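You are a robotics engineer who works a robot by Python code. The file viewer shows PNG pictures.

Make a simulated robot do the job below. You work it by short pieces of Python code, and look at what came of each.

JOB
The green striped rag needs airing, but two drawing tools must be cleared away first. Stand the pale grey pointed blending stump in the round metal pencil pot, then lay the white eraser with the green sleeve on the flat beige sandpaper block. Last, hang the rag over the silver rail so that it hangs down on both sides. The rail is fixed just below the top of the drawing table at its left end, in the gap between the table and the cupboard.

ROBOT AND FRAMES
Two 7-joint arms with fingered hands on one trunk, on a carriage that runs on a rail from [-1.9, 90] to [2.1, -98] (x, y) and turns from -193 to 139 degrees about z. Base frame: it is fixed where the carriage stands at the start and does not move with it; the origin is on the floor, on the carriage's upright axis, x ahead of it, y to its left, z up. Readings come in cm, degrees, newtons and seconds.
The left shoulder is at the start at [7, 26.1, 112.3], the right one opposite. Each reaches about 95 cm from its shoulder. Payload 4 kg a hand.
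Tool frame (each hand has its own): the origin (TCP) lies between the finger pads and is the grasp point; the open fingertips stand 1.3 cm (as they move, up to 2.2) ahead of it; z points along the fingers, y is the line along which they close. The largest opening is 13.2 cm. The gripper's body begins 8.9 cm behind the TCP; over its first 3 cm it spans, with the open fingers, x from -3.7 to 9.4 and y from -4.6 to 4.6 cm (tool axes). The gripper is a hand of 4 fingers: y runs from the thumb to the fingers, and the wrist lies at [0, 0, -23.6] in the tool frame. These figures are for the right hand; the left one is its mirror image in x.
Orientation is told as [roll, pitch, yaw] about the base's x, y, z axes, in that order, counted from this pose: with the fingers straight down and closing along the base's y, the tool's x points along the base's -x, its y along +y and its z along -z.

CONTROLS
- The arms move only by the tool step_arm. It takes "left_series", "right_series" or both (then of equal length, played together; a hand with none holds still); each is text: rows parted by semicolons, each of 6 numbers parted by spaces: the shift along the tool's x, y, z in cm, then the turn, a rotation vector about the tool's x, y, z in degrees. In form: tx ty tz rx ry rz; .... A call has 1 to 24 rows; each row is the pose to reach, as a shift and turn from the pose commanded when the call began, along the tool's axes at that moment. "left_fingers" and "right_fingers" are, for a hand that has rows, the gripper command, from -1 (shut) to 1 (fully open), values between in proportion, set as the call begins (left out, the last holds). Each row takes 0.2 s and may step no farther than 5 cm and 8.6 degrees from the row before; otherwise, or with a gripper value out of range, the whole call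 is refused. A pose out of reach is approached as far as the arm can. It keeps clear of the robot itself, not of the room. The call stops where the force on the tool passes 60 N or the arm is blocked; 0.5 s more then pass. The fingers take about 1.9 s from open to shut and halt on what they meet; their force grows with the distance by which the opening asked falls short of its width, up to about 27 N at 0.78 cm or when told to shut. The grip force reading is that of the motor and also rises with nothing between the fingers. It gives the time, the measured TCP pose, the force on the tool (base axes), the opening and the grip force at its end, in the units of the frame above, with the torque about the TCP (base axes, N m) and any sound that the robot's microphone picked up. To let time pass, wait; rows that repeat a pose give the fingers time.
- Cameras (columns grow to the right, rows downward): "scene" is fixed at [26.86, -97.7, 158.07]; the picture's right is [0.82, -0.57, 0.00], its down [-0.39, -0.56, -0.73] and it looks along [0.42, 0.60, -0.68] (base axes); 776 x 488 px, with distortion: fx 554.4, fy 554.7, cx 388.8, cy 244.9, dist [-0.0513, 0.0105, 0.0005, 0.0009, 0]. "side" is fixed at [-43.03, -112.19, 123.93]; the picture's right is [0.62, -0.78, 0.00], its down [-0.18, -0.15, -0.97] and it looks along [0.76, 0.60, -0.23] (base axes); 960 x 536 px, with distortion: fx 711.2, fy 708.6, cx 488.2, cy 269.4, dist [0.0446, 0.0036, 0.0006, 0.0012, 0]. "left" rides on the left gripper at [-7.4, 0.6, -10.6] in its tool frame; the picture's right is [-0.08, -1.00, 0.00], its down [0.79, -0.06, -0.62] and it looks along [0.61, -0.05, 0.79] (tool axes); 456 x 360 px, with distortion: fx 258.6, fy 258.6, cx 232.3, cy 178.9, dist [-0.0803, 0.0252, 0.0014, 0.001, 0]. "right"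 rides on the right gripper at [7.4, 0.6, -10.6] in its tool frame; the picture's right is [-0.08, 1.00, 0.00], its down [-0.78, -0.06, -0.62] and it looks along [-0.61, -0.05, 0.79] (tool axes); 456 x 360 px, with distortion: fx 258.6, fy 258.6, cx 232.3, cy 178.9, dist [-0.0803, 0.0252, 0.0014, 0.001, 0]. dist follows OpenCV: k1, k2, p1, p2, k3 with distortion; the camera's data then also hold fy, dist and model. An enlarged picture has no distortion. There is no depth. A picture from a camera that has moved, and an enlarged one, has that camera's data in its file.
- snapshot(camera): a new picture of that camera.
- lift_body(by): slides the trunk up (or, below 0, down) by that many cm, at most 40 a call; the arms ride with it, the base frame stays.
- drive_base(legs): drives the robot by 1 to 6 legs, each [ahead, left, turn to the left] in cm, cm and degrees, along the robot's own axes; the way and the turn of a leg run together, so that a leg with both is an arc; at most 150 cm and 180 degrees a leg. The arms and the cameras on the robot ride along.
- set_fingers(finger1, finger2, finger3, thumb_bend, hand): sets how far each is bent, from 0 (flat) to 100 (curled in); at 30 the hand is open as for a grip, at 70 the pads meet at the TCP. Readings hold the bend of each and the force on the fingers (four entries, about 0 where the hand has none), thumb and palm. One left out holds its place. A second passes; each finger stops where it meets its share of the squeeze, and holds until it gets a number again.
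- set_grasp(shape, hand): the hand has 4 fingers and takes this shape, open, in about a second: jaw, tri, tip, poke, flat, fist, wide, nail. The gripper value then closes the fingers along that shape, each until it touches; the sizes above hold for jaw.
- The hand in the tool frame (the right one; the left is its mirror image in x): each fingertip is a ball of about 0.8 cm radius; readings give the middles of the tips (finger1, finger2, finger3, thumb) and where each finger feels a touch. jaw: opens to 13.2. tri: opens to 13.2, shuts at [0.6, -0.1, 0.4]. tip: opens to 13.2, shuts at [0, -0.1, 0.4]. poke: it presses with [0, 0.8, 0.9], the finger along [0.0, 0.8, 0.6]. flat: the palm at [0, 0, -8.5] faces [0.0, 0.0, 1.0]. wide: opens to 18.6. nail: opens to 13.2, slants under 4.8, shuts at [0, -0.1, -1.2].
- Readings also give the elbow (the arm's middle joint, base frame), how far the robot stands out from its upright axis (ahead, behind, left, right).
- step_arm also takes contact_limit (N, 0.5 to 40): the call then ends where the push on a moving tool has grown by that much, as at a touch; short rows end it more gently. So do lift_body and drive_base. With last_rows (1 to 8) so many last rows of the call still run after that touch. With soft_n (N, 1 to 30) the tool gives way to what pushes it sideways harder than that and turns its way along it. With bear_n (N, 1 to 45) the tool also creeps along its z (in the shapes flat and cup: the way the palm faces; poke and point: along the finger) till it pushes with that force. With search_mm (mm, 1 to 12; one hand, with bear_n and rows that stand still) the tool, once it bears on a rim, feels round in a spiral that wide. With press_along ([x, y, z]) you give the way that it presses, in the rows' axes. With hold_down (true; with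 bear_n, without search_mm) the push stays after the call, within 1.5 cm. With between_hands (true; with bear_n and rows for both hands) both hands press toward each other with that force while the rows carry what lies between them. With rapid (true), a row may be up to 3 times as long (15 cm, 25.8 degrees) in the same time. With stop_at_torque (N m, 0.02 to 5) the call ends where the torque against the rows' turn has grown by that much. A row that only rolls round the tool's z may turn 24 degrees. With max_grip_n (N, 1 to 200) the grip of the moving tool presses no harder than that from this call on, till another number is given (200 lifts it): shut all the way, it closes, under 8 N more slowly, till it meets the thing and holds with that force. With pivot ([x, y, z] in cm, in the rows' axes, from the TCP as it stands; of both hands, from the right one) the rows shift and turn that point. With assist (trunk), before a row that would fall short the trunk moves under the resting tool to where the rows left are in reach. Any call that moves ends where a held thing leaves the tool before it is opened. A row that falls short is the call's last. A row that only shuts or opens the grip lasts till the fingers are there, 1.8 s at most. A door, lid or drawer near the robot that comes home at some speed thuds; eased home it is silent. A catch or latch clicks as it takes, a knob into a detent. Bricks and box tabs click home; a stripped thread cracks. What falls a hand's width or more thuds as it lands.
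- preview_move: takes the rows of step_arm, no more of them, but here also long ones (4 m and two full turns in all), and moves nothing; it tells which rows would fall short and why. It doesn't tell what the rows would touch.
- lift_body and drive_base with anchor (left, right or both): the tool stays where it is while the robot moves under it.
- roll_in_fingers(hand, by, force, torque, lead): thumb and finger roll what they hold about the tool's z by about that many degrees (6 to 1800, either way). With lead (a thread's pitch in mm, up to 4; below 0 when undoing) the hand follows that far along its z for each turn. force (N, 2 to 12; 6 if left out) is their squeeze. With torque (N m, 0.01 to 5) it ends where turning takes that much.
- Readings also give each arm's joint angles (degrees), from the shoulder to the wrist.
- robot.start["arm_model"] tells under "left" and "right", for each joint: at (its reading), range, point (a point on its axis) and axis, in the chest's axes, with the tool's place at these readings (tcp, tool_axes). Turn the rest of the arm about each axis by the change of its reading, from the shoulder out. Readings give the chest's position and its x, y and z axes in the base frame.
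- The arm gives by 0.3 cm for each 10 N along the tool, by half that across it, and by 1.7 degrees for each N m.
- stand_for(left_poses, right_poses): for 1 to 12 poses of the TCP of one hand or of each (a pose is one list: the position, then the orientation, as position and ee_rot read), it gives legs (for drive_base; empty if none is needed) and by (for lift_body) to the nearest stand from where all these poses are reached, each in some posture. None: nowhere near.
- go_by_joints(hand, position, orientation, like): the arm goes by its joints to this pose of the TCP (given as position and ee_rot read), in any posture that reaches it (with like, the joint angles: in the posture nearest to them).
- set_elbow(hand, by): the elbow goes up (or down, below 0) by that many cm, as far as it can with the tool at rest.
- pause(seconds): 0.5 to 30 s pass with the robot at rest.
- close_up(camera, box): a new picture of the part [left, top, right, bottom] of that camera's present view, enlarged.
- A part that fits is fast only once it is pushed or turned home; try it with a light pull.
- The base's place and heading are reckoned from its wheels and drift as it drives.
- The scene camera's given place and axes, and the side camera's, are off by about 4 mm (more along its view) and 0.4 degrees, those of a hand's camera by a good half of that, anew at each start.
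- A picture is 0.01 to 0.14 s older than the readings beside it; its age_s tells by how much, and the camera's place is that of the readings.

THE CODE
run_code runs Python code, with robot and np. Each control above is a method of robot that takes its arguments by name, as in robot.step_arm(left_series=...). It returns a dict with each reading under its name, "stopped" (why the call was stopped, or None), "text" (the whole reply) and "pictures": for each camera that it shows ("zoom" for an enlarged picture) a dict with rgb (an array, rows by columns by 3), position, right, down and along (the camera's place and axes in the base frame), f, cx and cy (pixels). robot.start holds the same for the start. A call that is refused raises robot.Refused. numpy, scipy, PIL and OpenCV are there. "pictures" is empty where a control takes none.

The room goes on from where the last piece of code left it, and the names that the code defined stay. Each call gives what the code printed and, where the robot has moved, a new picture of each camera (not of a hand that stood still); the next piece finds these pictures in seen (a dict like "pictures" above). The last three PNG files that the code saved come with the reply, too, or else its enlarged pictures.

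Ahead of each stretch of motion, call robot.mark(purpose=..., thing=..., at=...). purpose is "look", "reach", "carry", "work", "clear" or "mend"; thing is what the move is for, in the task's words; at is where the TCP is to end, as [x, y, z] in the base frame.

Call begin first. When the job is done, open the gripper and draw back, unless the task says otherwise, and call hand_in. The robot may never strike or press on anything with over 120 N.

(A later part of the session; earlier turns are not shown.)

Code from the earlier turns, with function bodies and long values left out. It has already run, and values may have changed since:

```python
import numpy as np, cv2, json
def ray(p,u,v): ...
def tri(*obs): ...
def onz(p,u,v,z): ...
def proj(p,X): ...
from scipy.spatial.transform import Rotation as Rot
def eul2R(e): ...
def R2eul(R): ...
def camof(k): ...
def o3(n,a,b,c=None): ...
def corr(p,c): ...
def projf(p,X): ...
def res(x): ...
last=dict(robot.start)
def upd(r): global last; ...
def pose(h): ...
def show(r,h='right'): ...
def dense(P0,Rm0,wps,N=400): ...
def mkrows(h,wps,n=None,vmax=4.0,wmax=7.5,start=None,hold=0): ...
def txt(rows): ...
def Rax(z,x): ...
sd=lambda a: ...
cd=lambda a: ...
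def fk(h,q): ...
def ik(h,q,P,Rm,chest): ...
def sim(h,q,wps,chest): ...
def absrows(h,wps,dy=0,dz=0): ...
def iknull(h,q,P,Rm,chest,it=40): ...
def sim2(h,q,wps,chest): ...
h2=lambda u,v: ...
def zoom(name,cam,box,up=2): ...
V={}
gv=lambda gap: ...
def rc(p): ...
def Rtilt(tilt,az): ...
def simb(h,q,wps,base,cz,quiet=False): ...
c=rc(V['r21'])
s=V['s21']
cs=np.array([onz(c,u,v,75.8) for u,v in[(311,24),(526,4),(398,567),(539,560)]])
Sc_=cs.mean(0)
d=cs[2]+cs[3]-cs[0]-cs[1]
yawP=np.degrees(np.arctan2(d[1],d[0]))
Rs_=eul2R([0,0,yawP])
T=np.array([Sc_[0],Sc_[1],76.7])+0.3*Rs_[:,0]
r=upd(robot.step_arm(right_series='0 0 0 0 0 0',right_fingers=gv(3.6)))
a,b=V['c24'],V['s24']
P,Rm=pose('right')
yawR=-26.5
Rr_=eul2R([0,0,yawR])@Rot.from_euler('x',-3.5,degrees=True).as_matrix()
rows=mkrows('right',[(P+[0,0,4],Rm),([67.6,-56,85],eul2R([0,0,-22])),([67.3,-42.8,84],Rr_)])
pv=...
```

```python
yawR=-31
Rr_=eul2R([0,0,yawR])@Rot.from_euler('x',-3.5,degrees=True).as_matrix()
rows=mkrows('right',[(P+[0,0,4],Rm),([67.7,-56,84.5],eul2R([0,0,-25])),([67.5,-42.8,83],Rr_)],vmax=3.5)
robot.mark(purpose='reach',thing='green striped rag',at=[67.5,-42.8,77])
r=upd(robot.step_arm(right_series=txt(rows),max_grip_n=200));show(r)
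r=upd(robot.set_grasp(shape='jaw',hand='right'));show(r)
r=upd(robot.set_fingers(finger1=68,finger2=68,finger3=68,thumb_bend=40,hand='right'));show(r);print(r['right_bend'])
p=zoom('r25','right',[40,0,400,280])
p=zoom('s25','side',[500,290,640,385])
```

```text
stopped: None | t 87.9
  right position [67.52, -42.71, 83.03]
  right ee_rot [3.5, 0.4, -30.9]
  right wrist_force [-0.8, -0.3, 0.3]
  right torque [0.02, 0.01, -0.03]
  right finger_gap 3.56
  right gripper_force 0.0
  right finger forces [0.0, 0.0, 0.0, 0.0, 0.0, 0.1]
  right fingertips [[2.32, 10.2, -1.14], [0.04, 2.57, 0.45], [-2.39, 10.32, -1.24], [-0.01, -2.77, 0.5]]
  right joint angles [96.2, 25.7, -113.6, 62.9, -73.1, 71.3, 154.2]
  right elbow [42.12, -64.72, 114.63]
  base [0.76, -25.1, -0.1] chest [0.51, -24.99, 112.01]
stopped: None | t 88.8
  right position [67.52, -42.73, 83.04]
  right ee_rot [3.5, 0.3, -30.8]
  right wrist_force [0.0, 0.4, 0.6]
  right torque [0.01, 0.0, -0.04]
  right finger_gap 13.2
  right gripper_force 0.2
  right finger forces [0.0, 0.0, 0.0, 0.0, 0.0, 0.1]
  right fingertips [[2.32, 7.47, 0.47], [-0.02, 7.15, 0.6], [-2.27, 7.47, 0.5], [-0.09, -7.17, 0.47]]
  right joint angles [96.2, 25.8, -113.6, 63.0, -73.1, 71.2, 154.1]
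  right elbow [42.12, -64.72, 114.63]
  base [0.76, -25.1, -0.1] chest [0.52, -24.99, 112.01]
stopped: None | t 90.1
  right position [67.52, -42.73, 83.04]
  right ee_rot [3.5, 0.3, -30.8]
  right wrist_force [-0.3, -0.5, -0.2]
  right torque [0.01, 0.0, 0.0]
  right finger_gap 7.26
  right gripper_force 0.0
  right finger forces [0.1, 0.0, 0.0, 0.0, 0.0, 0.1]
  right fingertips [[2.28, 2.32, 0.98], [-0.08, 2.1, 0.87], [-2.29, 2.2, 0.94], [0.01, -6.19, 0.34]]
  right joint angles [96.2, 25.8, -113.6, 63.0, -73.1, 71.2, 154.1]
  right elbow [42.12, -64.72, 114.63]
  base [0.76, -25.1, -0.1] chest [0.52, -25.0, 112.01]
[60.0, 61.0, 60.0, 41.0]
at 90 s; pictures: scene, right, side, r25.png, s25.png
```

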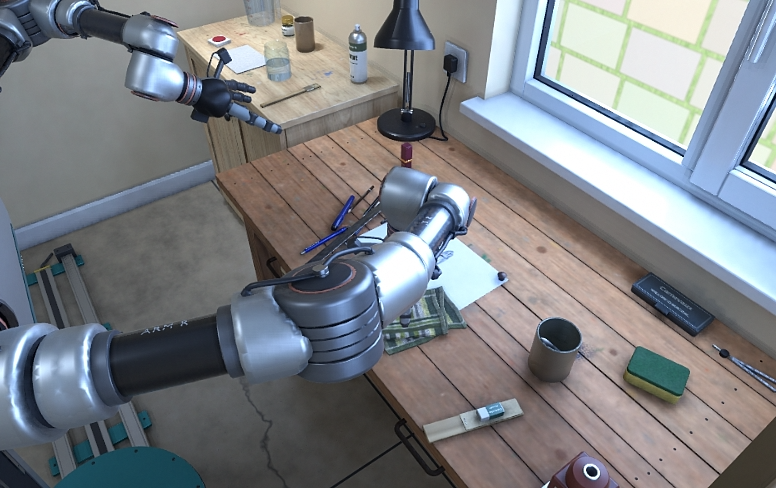

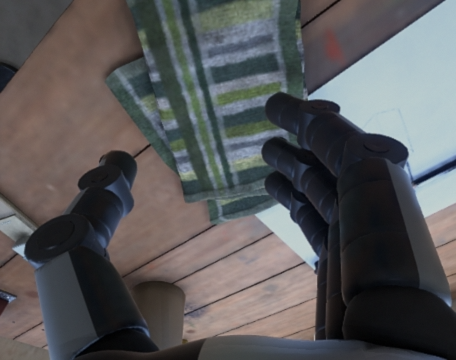

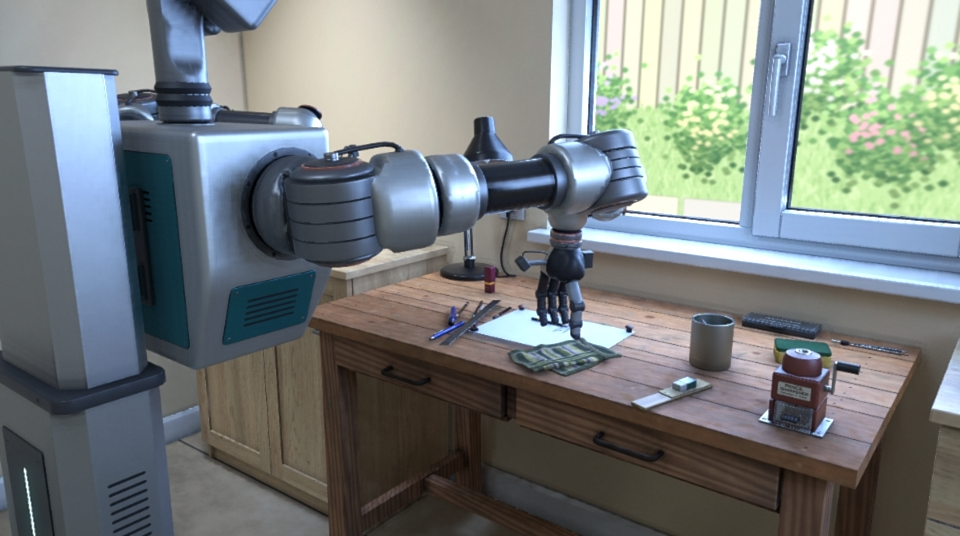

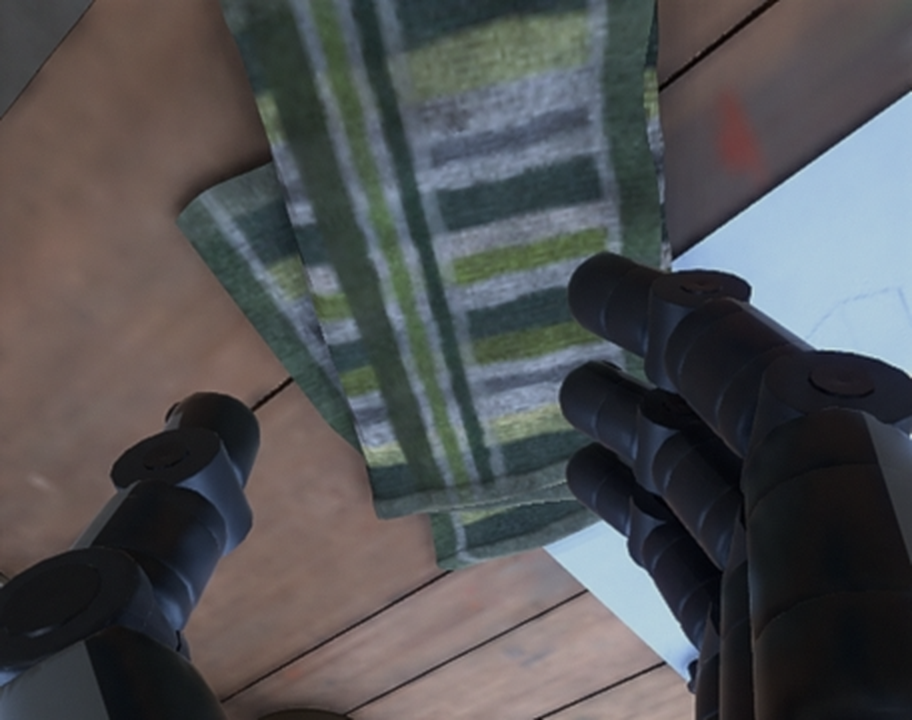

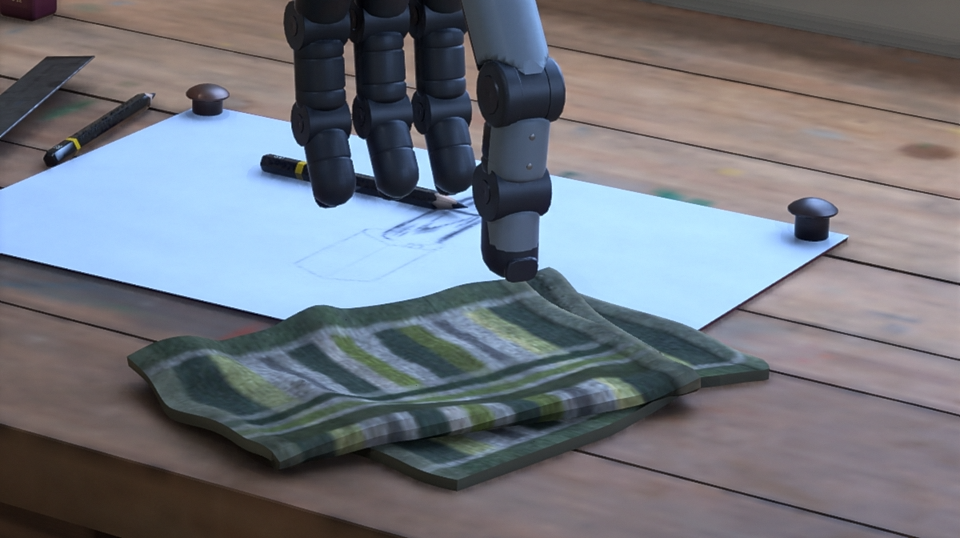

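```python
c=rc(V['r25']);P,Rm=pose('right')
for n,u,v,z in[('F1',245,60,75.6),('F1',292,225,75.6),('F1',335,370,75.6),('F1',376,515,75.7),('hem',180,217,75.2),('hem',280,355,75.2),('top hem',660,200,75.8)]:
    X=onz(c,u,v,z);print(n,X,(Rm.T@(X-P)).round(2))
r=upd(robot.step_arm(right_series=txt(mkrows('right',[([67.5,-42.8,78.6],Rr_)],n=5))));show(r);print(r['right_bend'])
P,Rm=pose('right')
for t in last['right_fingertips']: print((P+Rm@t).round(2))
p=zoom('r26','right',[70,40,340,250])
p=zoom('s26','side',[510,315,620,385])
```

```text
F1 [ 59.52 -43.91  75.6 ] [ 6.23 -5.56  7.15]
F1 [ 62.92 -45.85  75.6 ] [ 2.31 -5.48  7.13]
F1 [ 66.98 -48.11  75.6 ] [-2.33 -5.34  7.12]
F1 [ 72.51 -51.25  75.7 ] [-8.69 -5.2   6.99]
hem [ 60.96 -48.35  75.2 ] [ 2.72 -8.65  7.34]
hem [ 65.63 -49.34  75.2 ] [-1.8  -7.11  7.41]
top hem [ 68.43 -37.08  75.8 ] [2.07 4.87 7.56]
stopped: None | t 91.5
  right position [67.36, -42.88, 78.66]
  right ee_rot [3.5, 0.0, -30.9]
  right wrist_force [-0.4, 0.0, -0.9]
  right torque [-0.02, -0.03, -0.01]
  right finger_gap 5.9
  right gripper_force 0.1
  right finger forces [0.0, 0.0, 0.1, 0.0, 0.0, 0.0]
  right fingertips [[2.3, 1.13, 0.54], [0.0, 1.18, 0.48], [-2.25, 1.11, 0.56], [-0.01, -5.91, 0.32]]
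  right joint angles [92.5, 25.2, -114.4, 62.0, -74.9, 67.6, 154.1]
  right elbow [42.44, -64.24, 112.57]
  base [0.76, -25.1, -0.1] chest [0.51, -25.0, 112.01]
[68.0, 68.0, 68.0, 43.0]
[ 65.98 -40.7   78.19]
[ 67.98 -41.84  78.25]
[ 69.88 -43.06  78.17]
[ 64.35 -47.93  77.98]
at 91 s; pictures: scene, right, side, r26.png, s26.png
```

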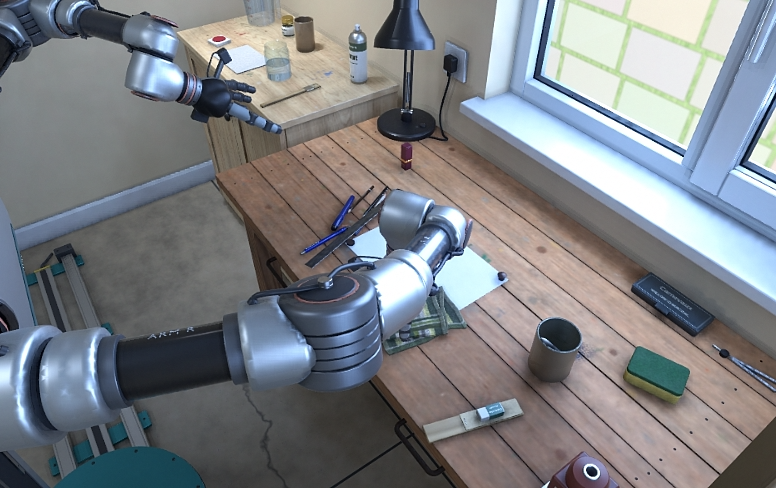

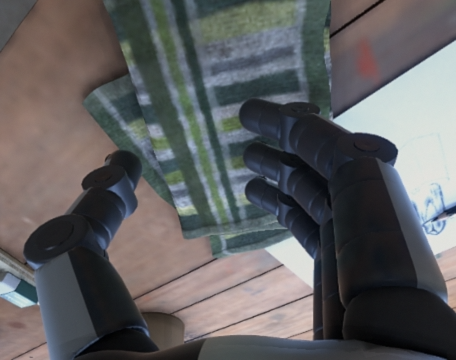

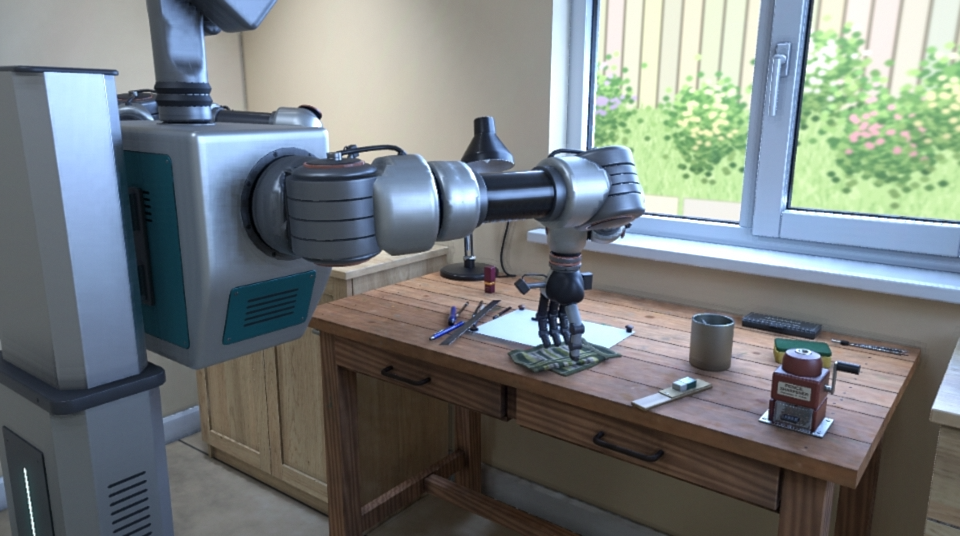

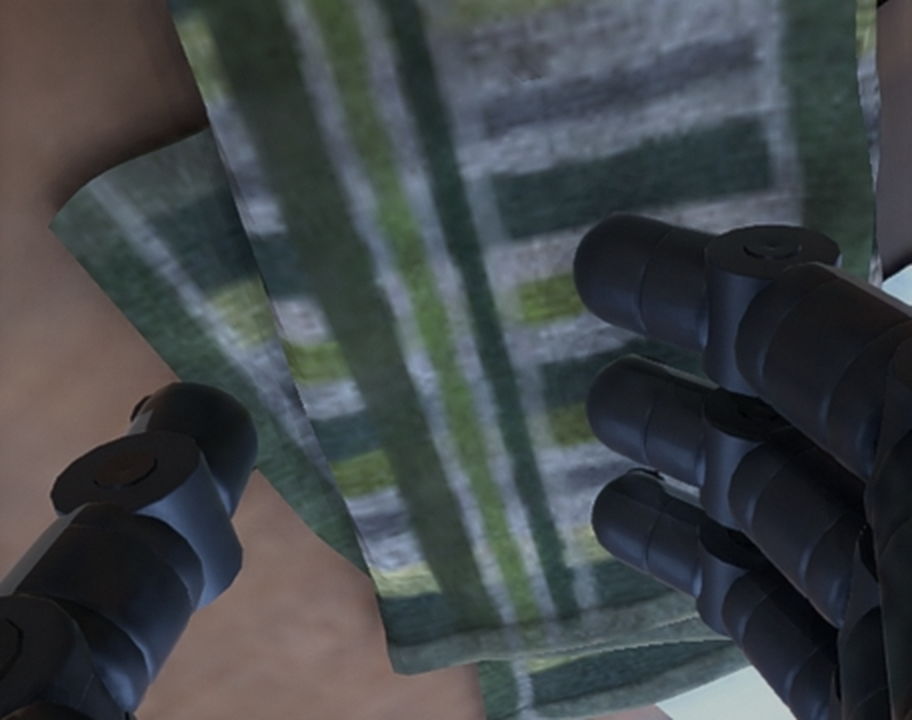

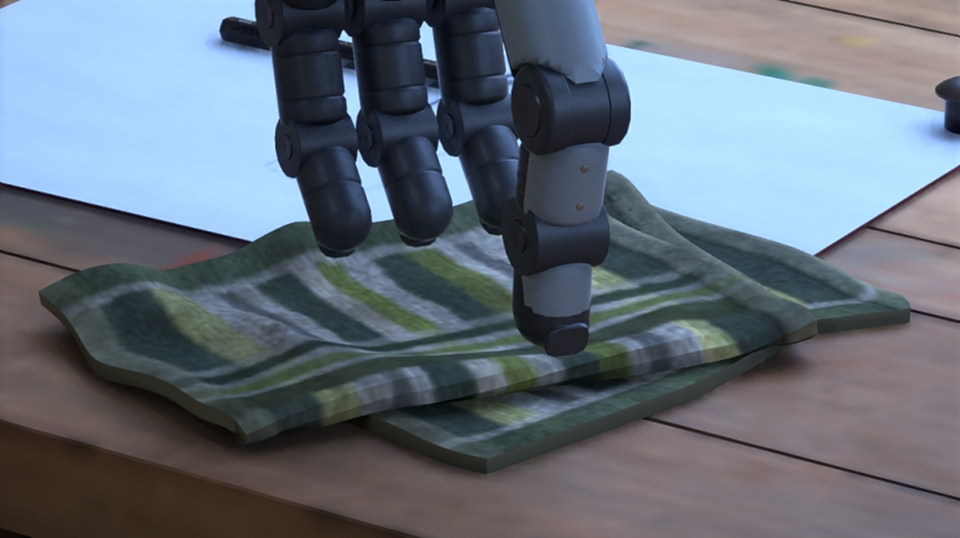

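```python
r=upd(robot.step_arm(right_series=txt(mkrows('right',[([67.35,-42.95,76.5],Rr_)],n=7)),contact_limit=2.5));show(r);print(r['right_bend'])
P,Rm=pose('right')
for t in last['right_fingertips']: print((P+Rm@t).round(2))
p=zoom('r27','right',[70,40,340,250])
p=zoom('s27','side',[510,315,620,385])
```

```text
stopped: stopped in row 7 (right hand): the force on the tool changed by as much as was asked; the commanded pose now lies on the row's line, as far along as the tool got | t 93.6
  right position [67.46, -42.9, 76.87]
  right ee_rot [3.4, -0.1, -31.3]
  right wrist_force [-0.5, -0.6, 2.3]
  right torque [-0.01, 0.0, 0.0]
  right finger_gap 5.9
  right gripper_force 0.1
  right finger forces [0.1, 0.0, 0.0, 0.0, 0.0, 0.0]
  right fingertips [[2.3, 1.13, 0.54], [-0.04, 1.01, 0.51], [-2.25, 1.11, 0.56], [-0.01, -5.91, 0.32]]
  right joint angles [90.8, 24.8, -114.6, 61.0, -75.4, 66.2, 154.2]
  right elbow [42.02, -64.36, 111.44]
  base [0.76, -25.1, -0.1] chest [0.49, -24.99, 112.01]
[68.0, 68.0, 68.0, 43.0]
[ 66.1  -40.71  76.39]
[ 68.03 -42.03  76.42]
[ 69.98 -43.09  76.38]
[ 64.41 -47.93  76.2 ]
at 94 s; pictures: scene, right, side, r27.png, s27.png
```

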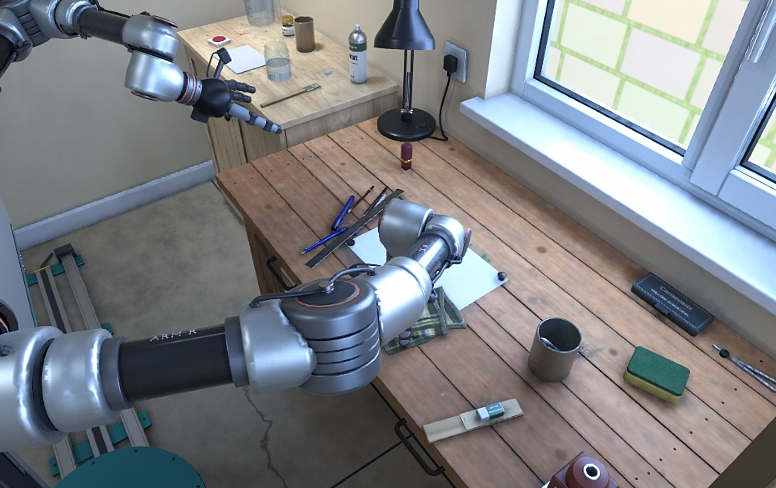

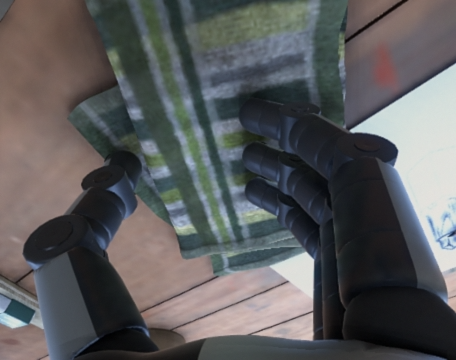

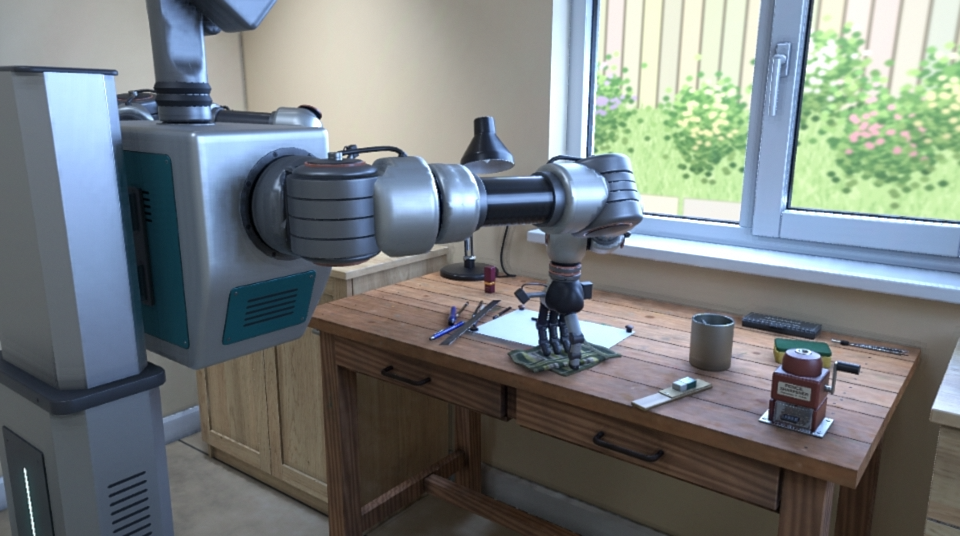

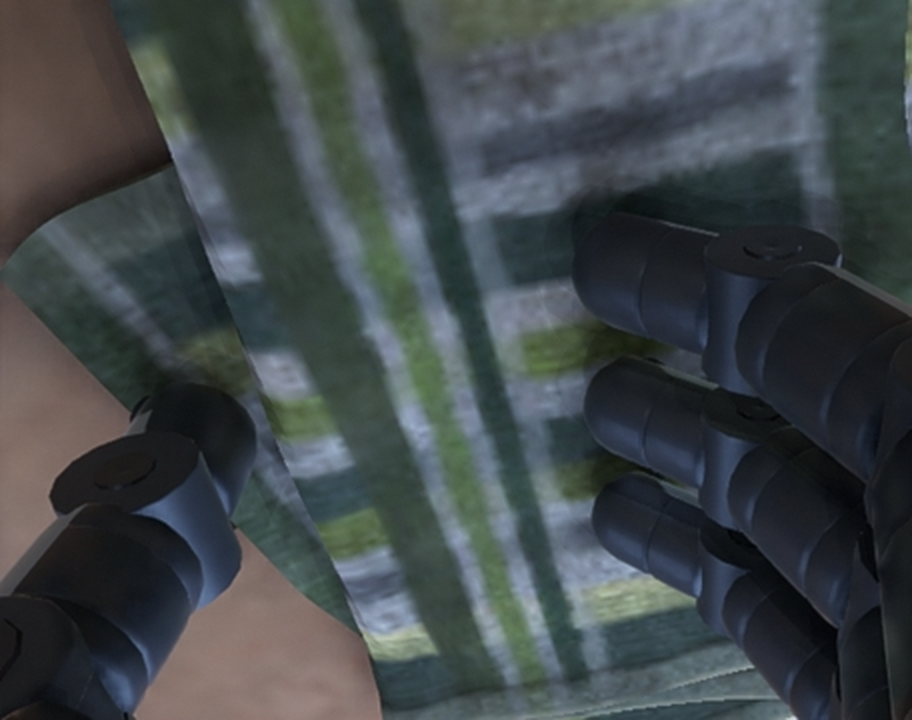

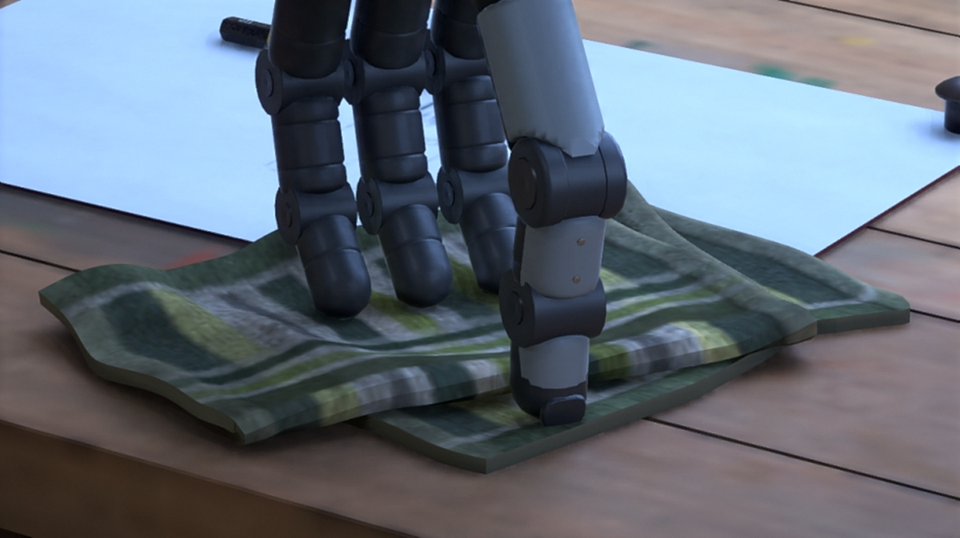

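```python
r=upd(robot.set_fingers(thumb_bend=60,hand='right'));show(r);print(r['right_bend'])
p=zoom('r28','right',[70,40,340,250])
p=zoom('s28','side',[510,315,620,385])
```

```text
stopped: None | t 94.4
  right position [67.46, -42.9, 76.86]
  right ee_rot [3.4, 0.0, -31.3]
  right wrist_force [0.0, -0.6, 1.4]
  right torque [0.01, 0.01, -0.04]
  right finger_gap 3.01
  right gripper_force 0.1
  right finger forces [0.0, 0.1, 0.0, 0.0, 0.0, 0.0]
  right fingertips [[2.3, 1.13, 0.54], [-0.04, 1.01, 0.51], [-2.25, 1.11, 0.56], [-0.05, -2.81, 0.26]]
  right joint angles [90.8, 24.8, -114.6, 61.0, -75.4, 66.2, 154.2]
  right elbow [42.02, -64.36, 111.44]
  base [0.76, -25.1, -0.1] chest [0.5, -24.99, 112.01]
[68.0, 68.0, 68.0, 59.0]
at 95 s; pictures: scene, right, side, r28.png, s28.png
```

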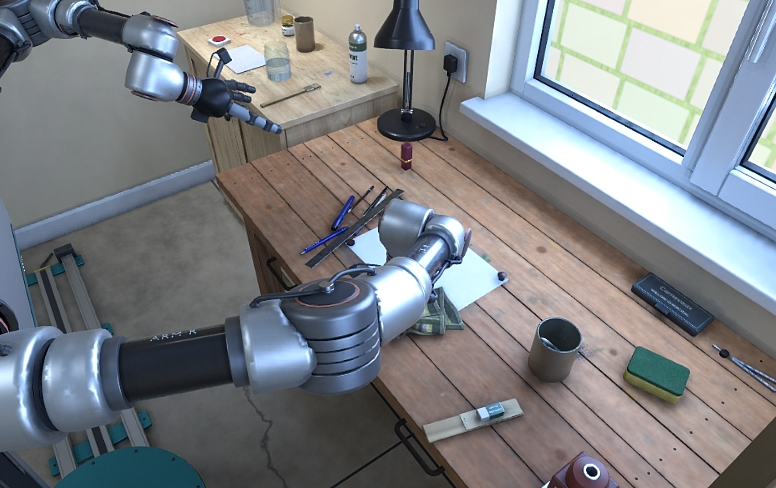

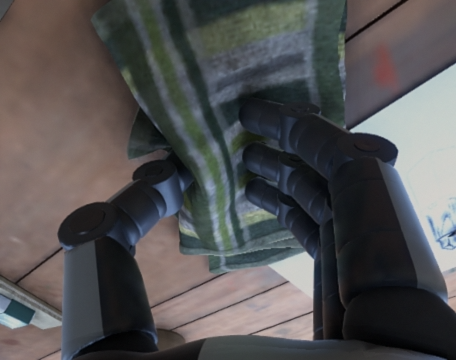

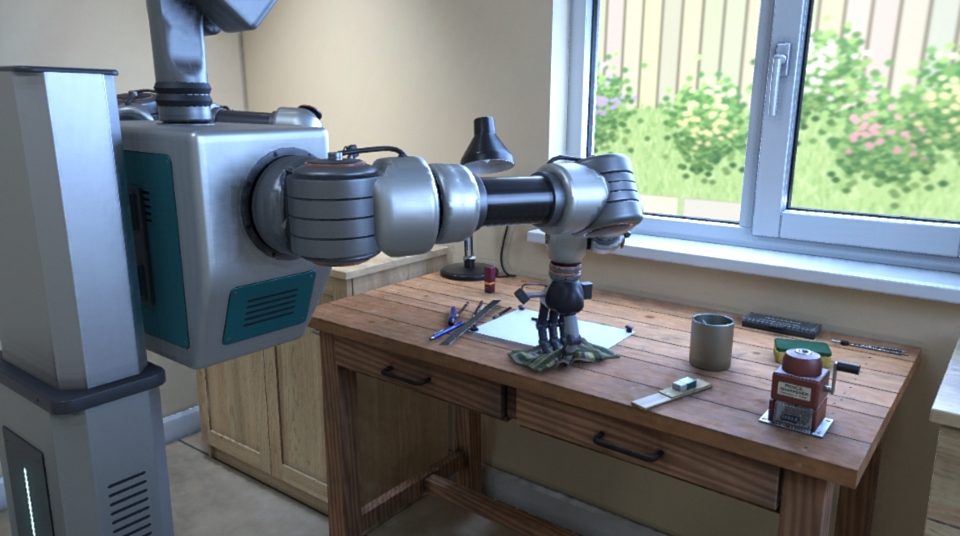

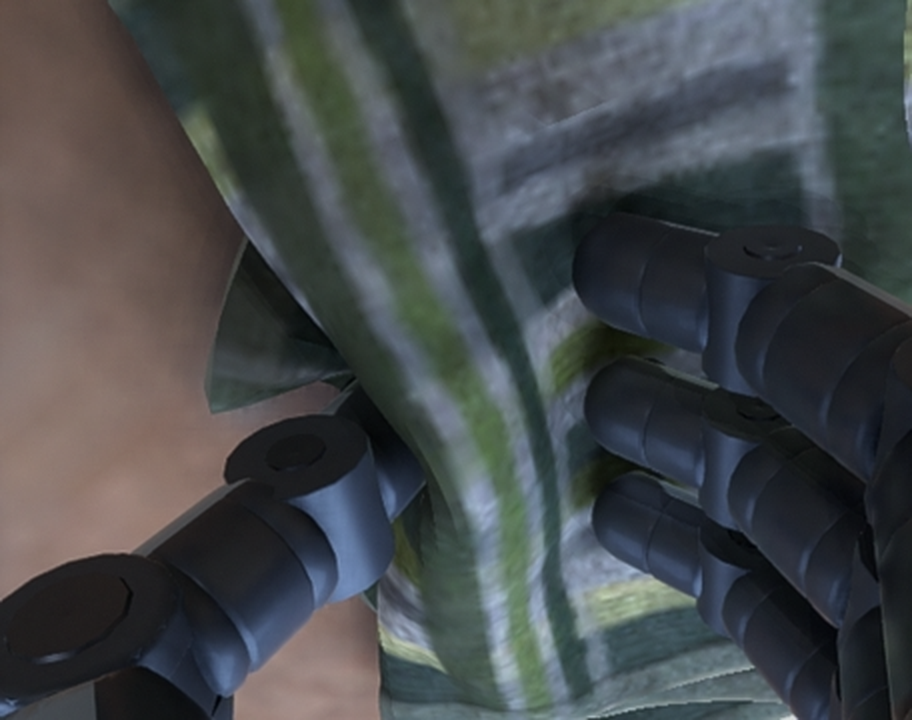

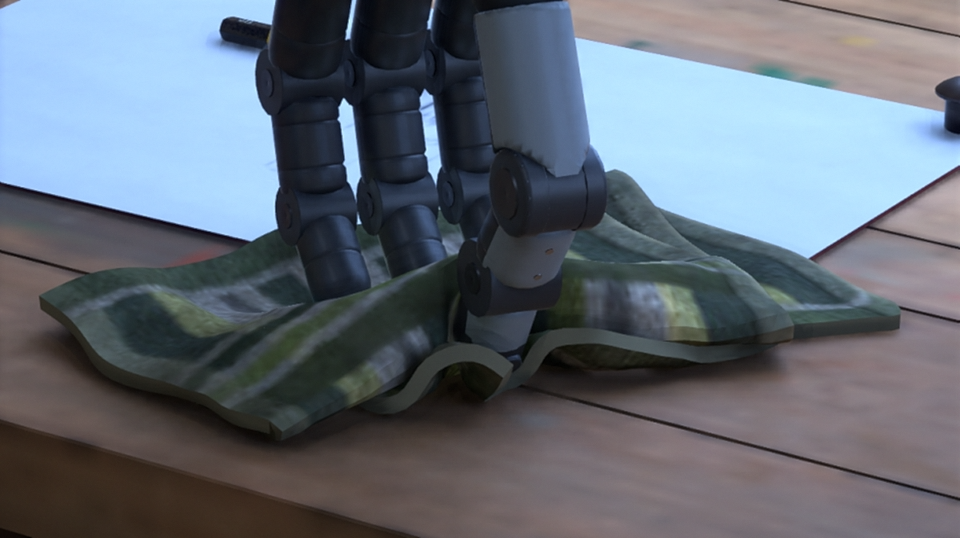

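```python
robot.mark(purpose='mend',thing='green striped rag: free the bottom layer from the pinch',at=[67.46,-42.9,76.87])
r=upd(robot.set_fingers(thumb_bend=43,hand='right'));show(r);print(r['right_bend'])
p=zoom('r29','right',[70,40,340,250])
p=zoom('s29','side',[510,315,620,385])
```

```text
stopped: None | t 95.5
  right position [67.46, -42.9, 76.87]
  right ee_rot [3.4, 0.0, -31.3]
  right wrist_force [0.9, -0.5, 1.6]
  right torque [-0.03, 0.0, -0.02]
  right finger_gap 5.32
  right gripper_force 0.0
  right finger forces [0.0, 0.1, 0.0, 0.0, 0.0, 0.0]
  right fingertips [[2.3, 1.13, 0.54], [-0.04, 1.01, 0.51], [-2.25, 1.11, 0.56], [-0.03, -5.26, 0.3]]
  right joint angles [90.8, 24.8, -114.6, 60.9, -75.4, 66.3, 154.2]
  right elbow [42.02, -64.36, 111.44]
  base [0.76, -25.1, -0.1] chest [0.5, -24.99, 112.01]
[68.0, 68.0, 68.0, 45.0]
at 96 s; pictures: scene, right, side, r29.png, s29.png
```

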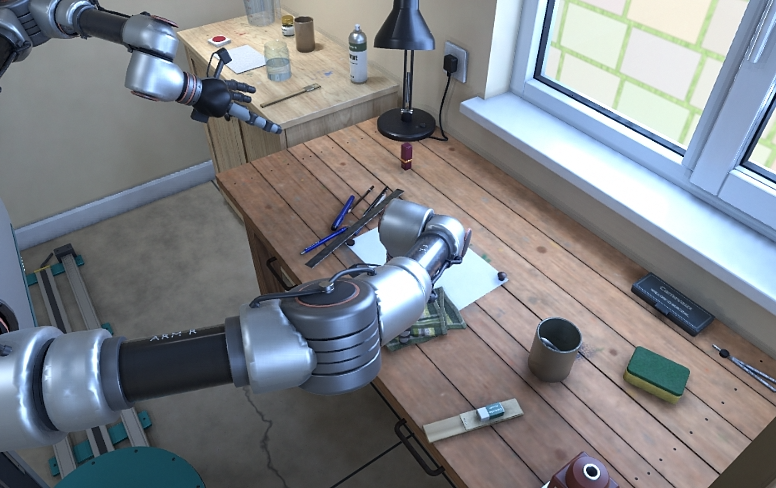

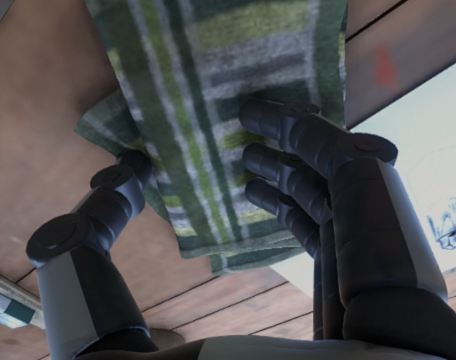

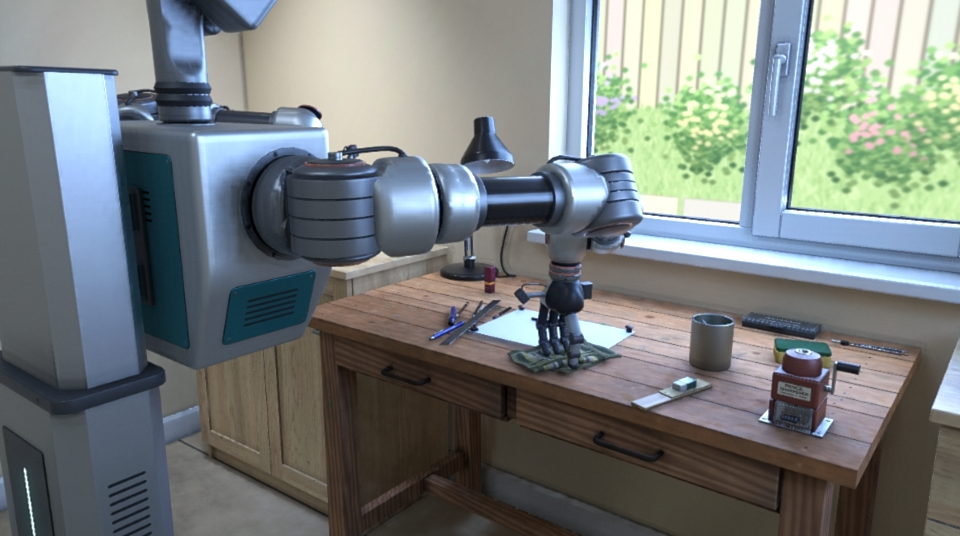

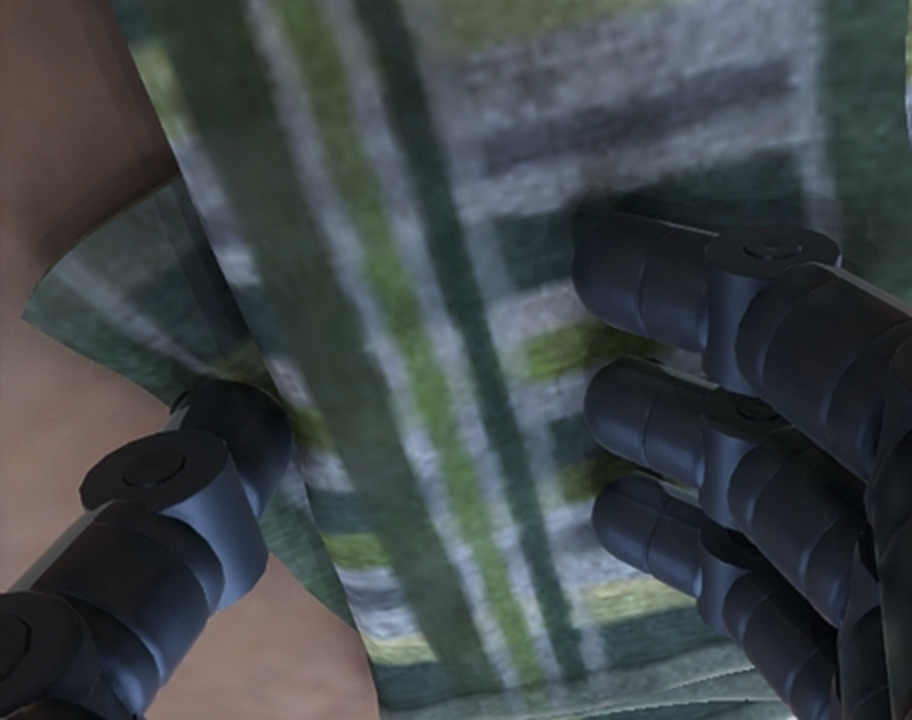

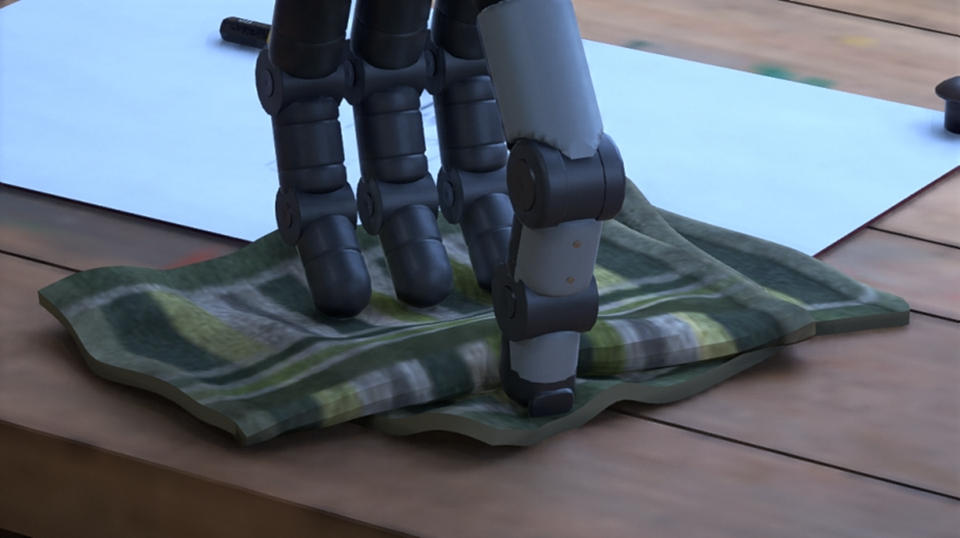

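```python
robot.mark(purpose='reach',thing='green striped rag',at=[67.46,-42.9,76.95])
r=upd(robot.step_arm(right_series='0 0 0 2 0 0; 0 0 0 4 0 0',pivot=[0,1.1,1.4]));show(r);print(r['right_bend'])
P,Rm=pose('right')
for t in last['right_fingertips']: print((P+Rm@t).round(2))
p=zoom('s30a','side',[510,315,620,385])
r=upd(robot.set_fingers(thumb_bend=60,hand='right'));show(r);print(r['right_bend'])
p=zoom('r30','right',[70,40,340,250])
p=zoom('s30','side',[510,315,620,385])
```

```text
stopped: stopped in row 2 (right hand): the held thing left the tool; the commanded pose is now the measured one | t 96.7
  right position [67.44, -42.79, 76.89]
  right ee_rot [-0.5, 0.0, -31.3]
  right wrist_force [0.1, -0.4, 1.3]
  right torque [0.03, -0.02, 0.02]
  right finger_gap 5.36
  right gripper_force 0.1
  right finger forces [0.1, 0.0, 0.0, 0.1, 0.0, 0.0]
  right fingertips [[2.3, 1.13, 0.54], [-0.04, 1.01, 0.51], [-2.25, 1.11, 0.56], [0.01, -5.38, 0.34]]
  right joint angles [91.1, 22.1, -115.6, 57.9, -75.3, 69.8, 154.2]
  right elbow [43.23, -62.51, 111.25]
  base [0.76, -25.1, -0.1] chest [0.51, -25.0, 112.01]
[68.0, 68.0, 68.0, 45.0]
[ 66.06 -40.63  76.34]
[ 68.   -41.95  76.37]
[ 69.94 -43.01  76.32]
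[ 64.64 -47.38  76.6 ]
stopped: None | t 97.5
  right position [67.44, -42.8, 76.9]
  right ee_rot [-0.5, -0.1, -31.3]
  right wrist_force [0.3, 0.0, 0.3]
  right torque [-0.02, 0.01, -0.02]
  right finger_gap 2.97
  right gripper_force 0.1
  right finger forces [0.0, 0.0, 0.0, 0.0, 0.1, 0.1]
  right fingertips [[2.3, 1.13, 0.54], [-0.04, 1.01, 0.51], [-2.25, 1.11, 0.56], [0.03, -2.73, 0.39]]
  right joint angles [91.1, 22.1, -115.6, 57.9, -75.3, 69.7, 154.2]
  right elbow [43.23, -62.51, 111.25]
  base [0.76, -25.1, -0.1] chest [0.51, -24.99, 112.01]
[68.0, 68.0, 68.0, 60.0]
at 98 s; pictures: scene, right, side, s30a.png, r30.png, s30.png
```

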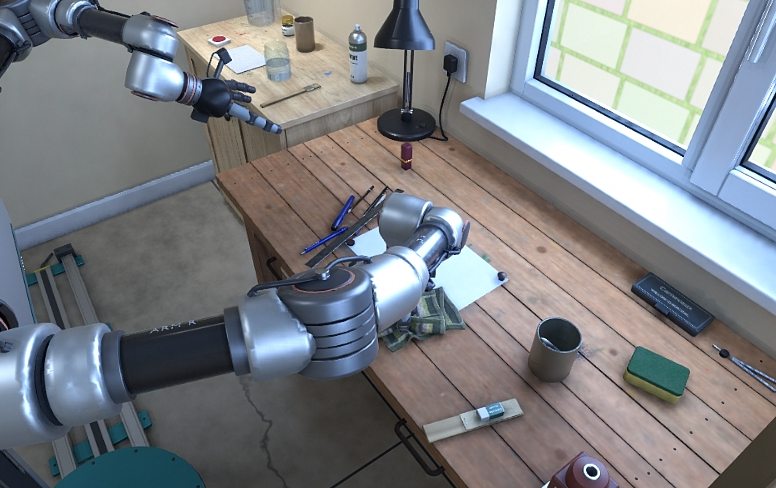

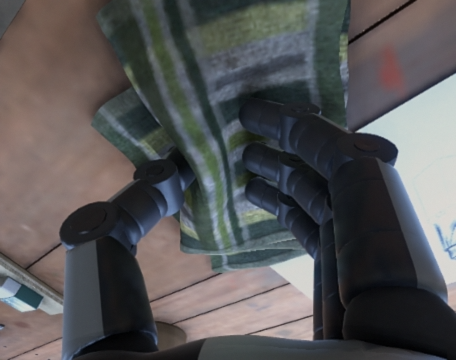

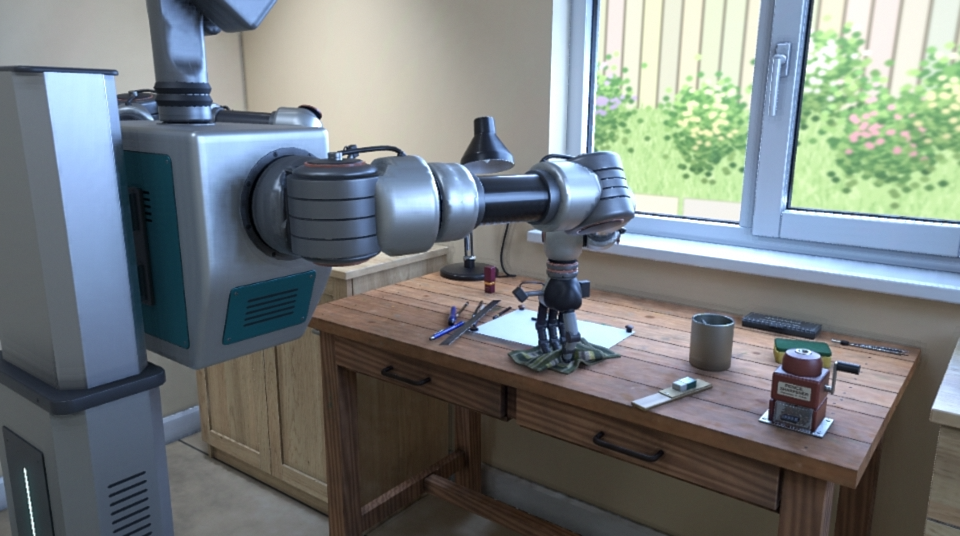

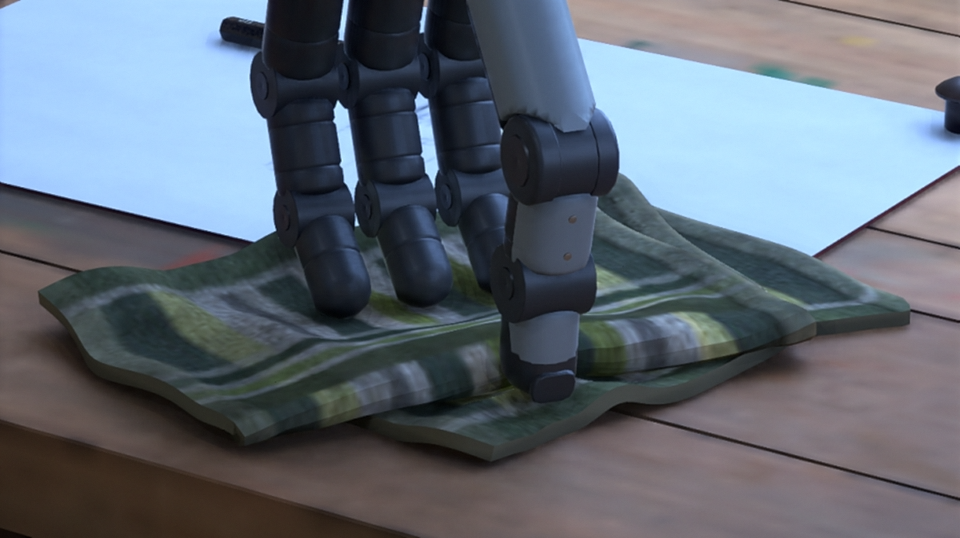

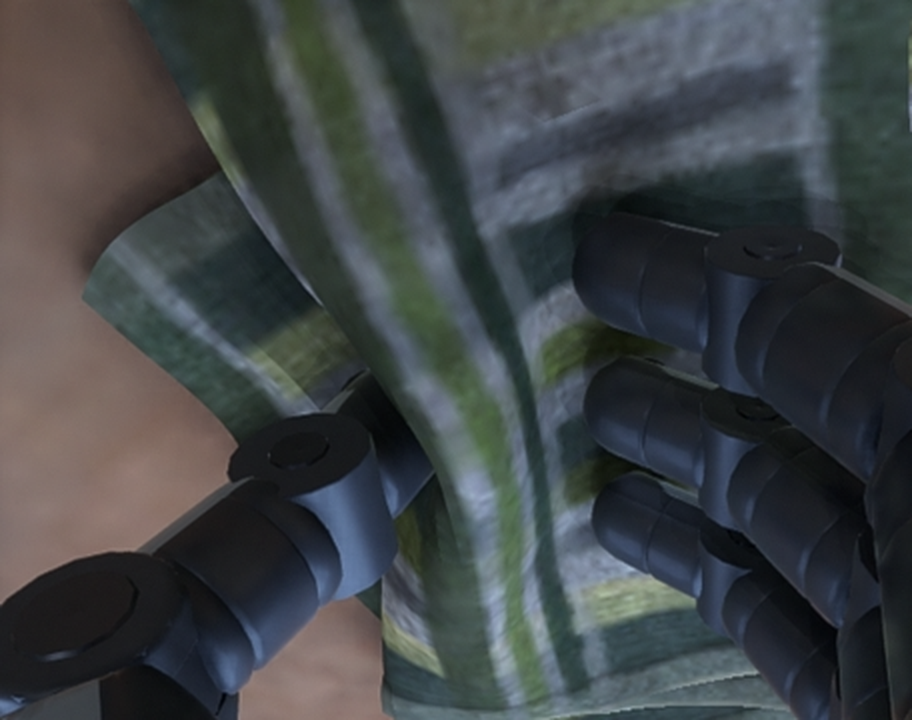

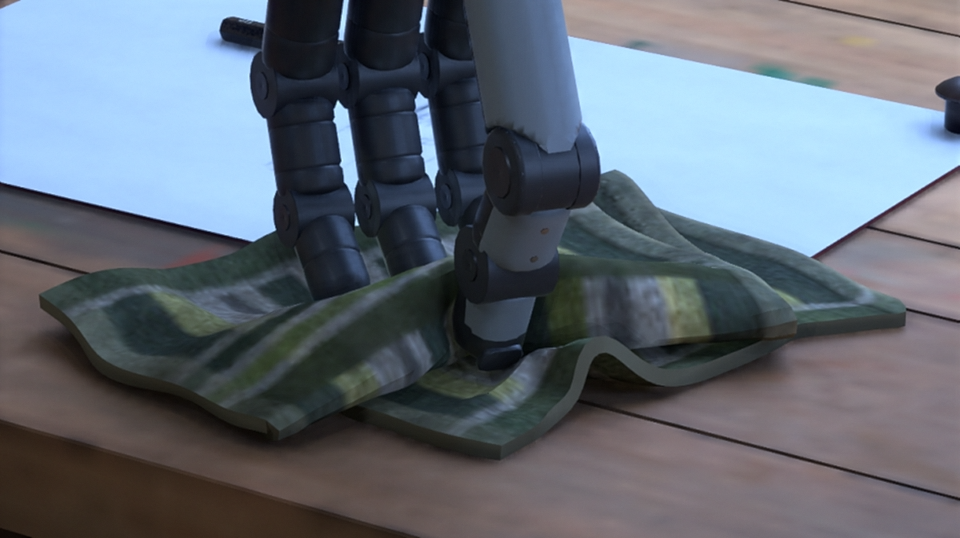

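```python
r=upd(robot.step_arm(right_series='0 0 -0.2 0 0 0; 0 0 -0.4 0 0 0'));show(r);print(r['right_bend'])
p=zoom('r31','right',[70,40,340,250])
p=zoom('s31','side',[510,315,620,385])
p=zoom('c31','scene',[370,280,480,360])
```

```text
stopped: stopped in row 2 (right hand): the held thing left the tool; the commanded pose is now the measured one | t 98.6
  right position [67.35, -42.88, 77.31]
  right ee_rot [-0.5, -0.1, -31.3]
  right wrist_force [-0.7, -0.5, 0.4]
  right torque [-0.02, -0.01, 0.0]
  right finger_gap 2.87
  right gripper_force 0.0
  right finger forces [0.0, 0.0, 0.0, 0.1, 0.0, 0.0]
  right fingertips [[2.3, 1.13, 0.54], [-0.04, 1.01, 0.51], [-2.25, 1.11, 0.56], [0.03, -2.73, 0.39]]
  right joint angles [91.4, 22.2, -115.6, 58.1, -75.2, 70.0, 154.3]
  right elbow [42.88, -62.76, 111.71]
  base [0.76, -25.1, -0.1] chest [0.52, -25.0, 112.01]
[68.0, 68.0, 68.0, 60.0]
at 99 s; pictures: scene, right, side, r31.png, s31.png, c31.png
```

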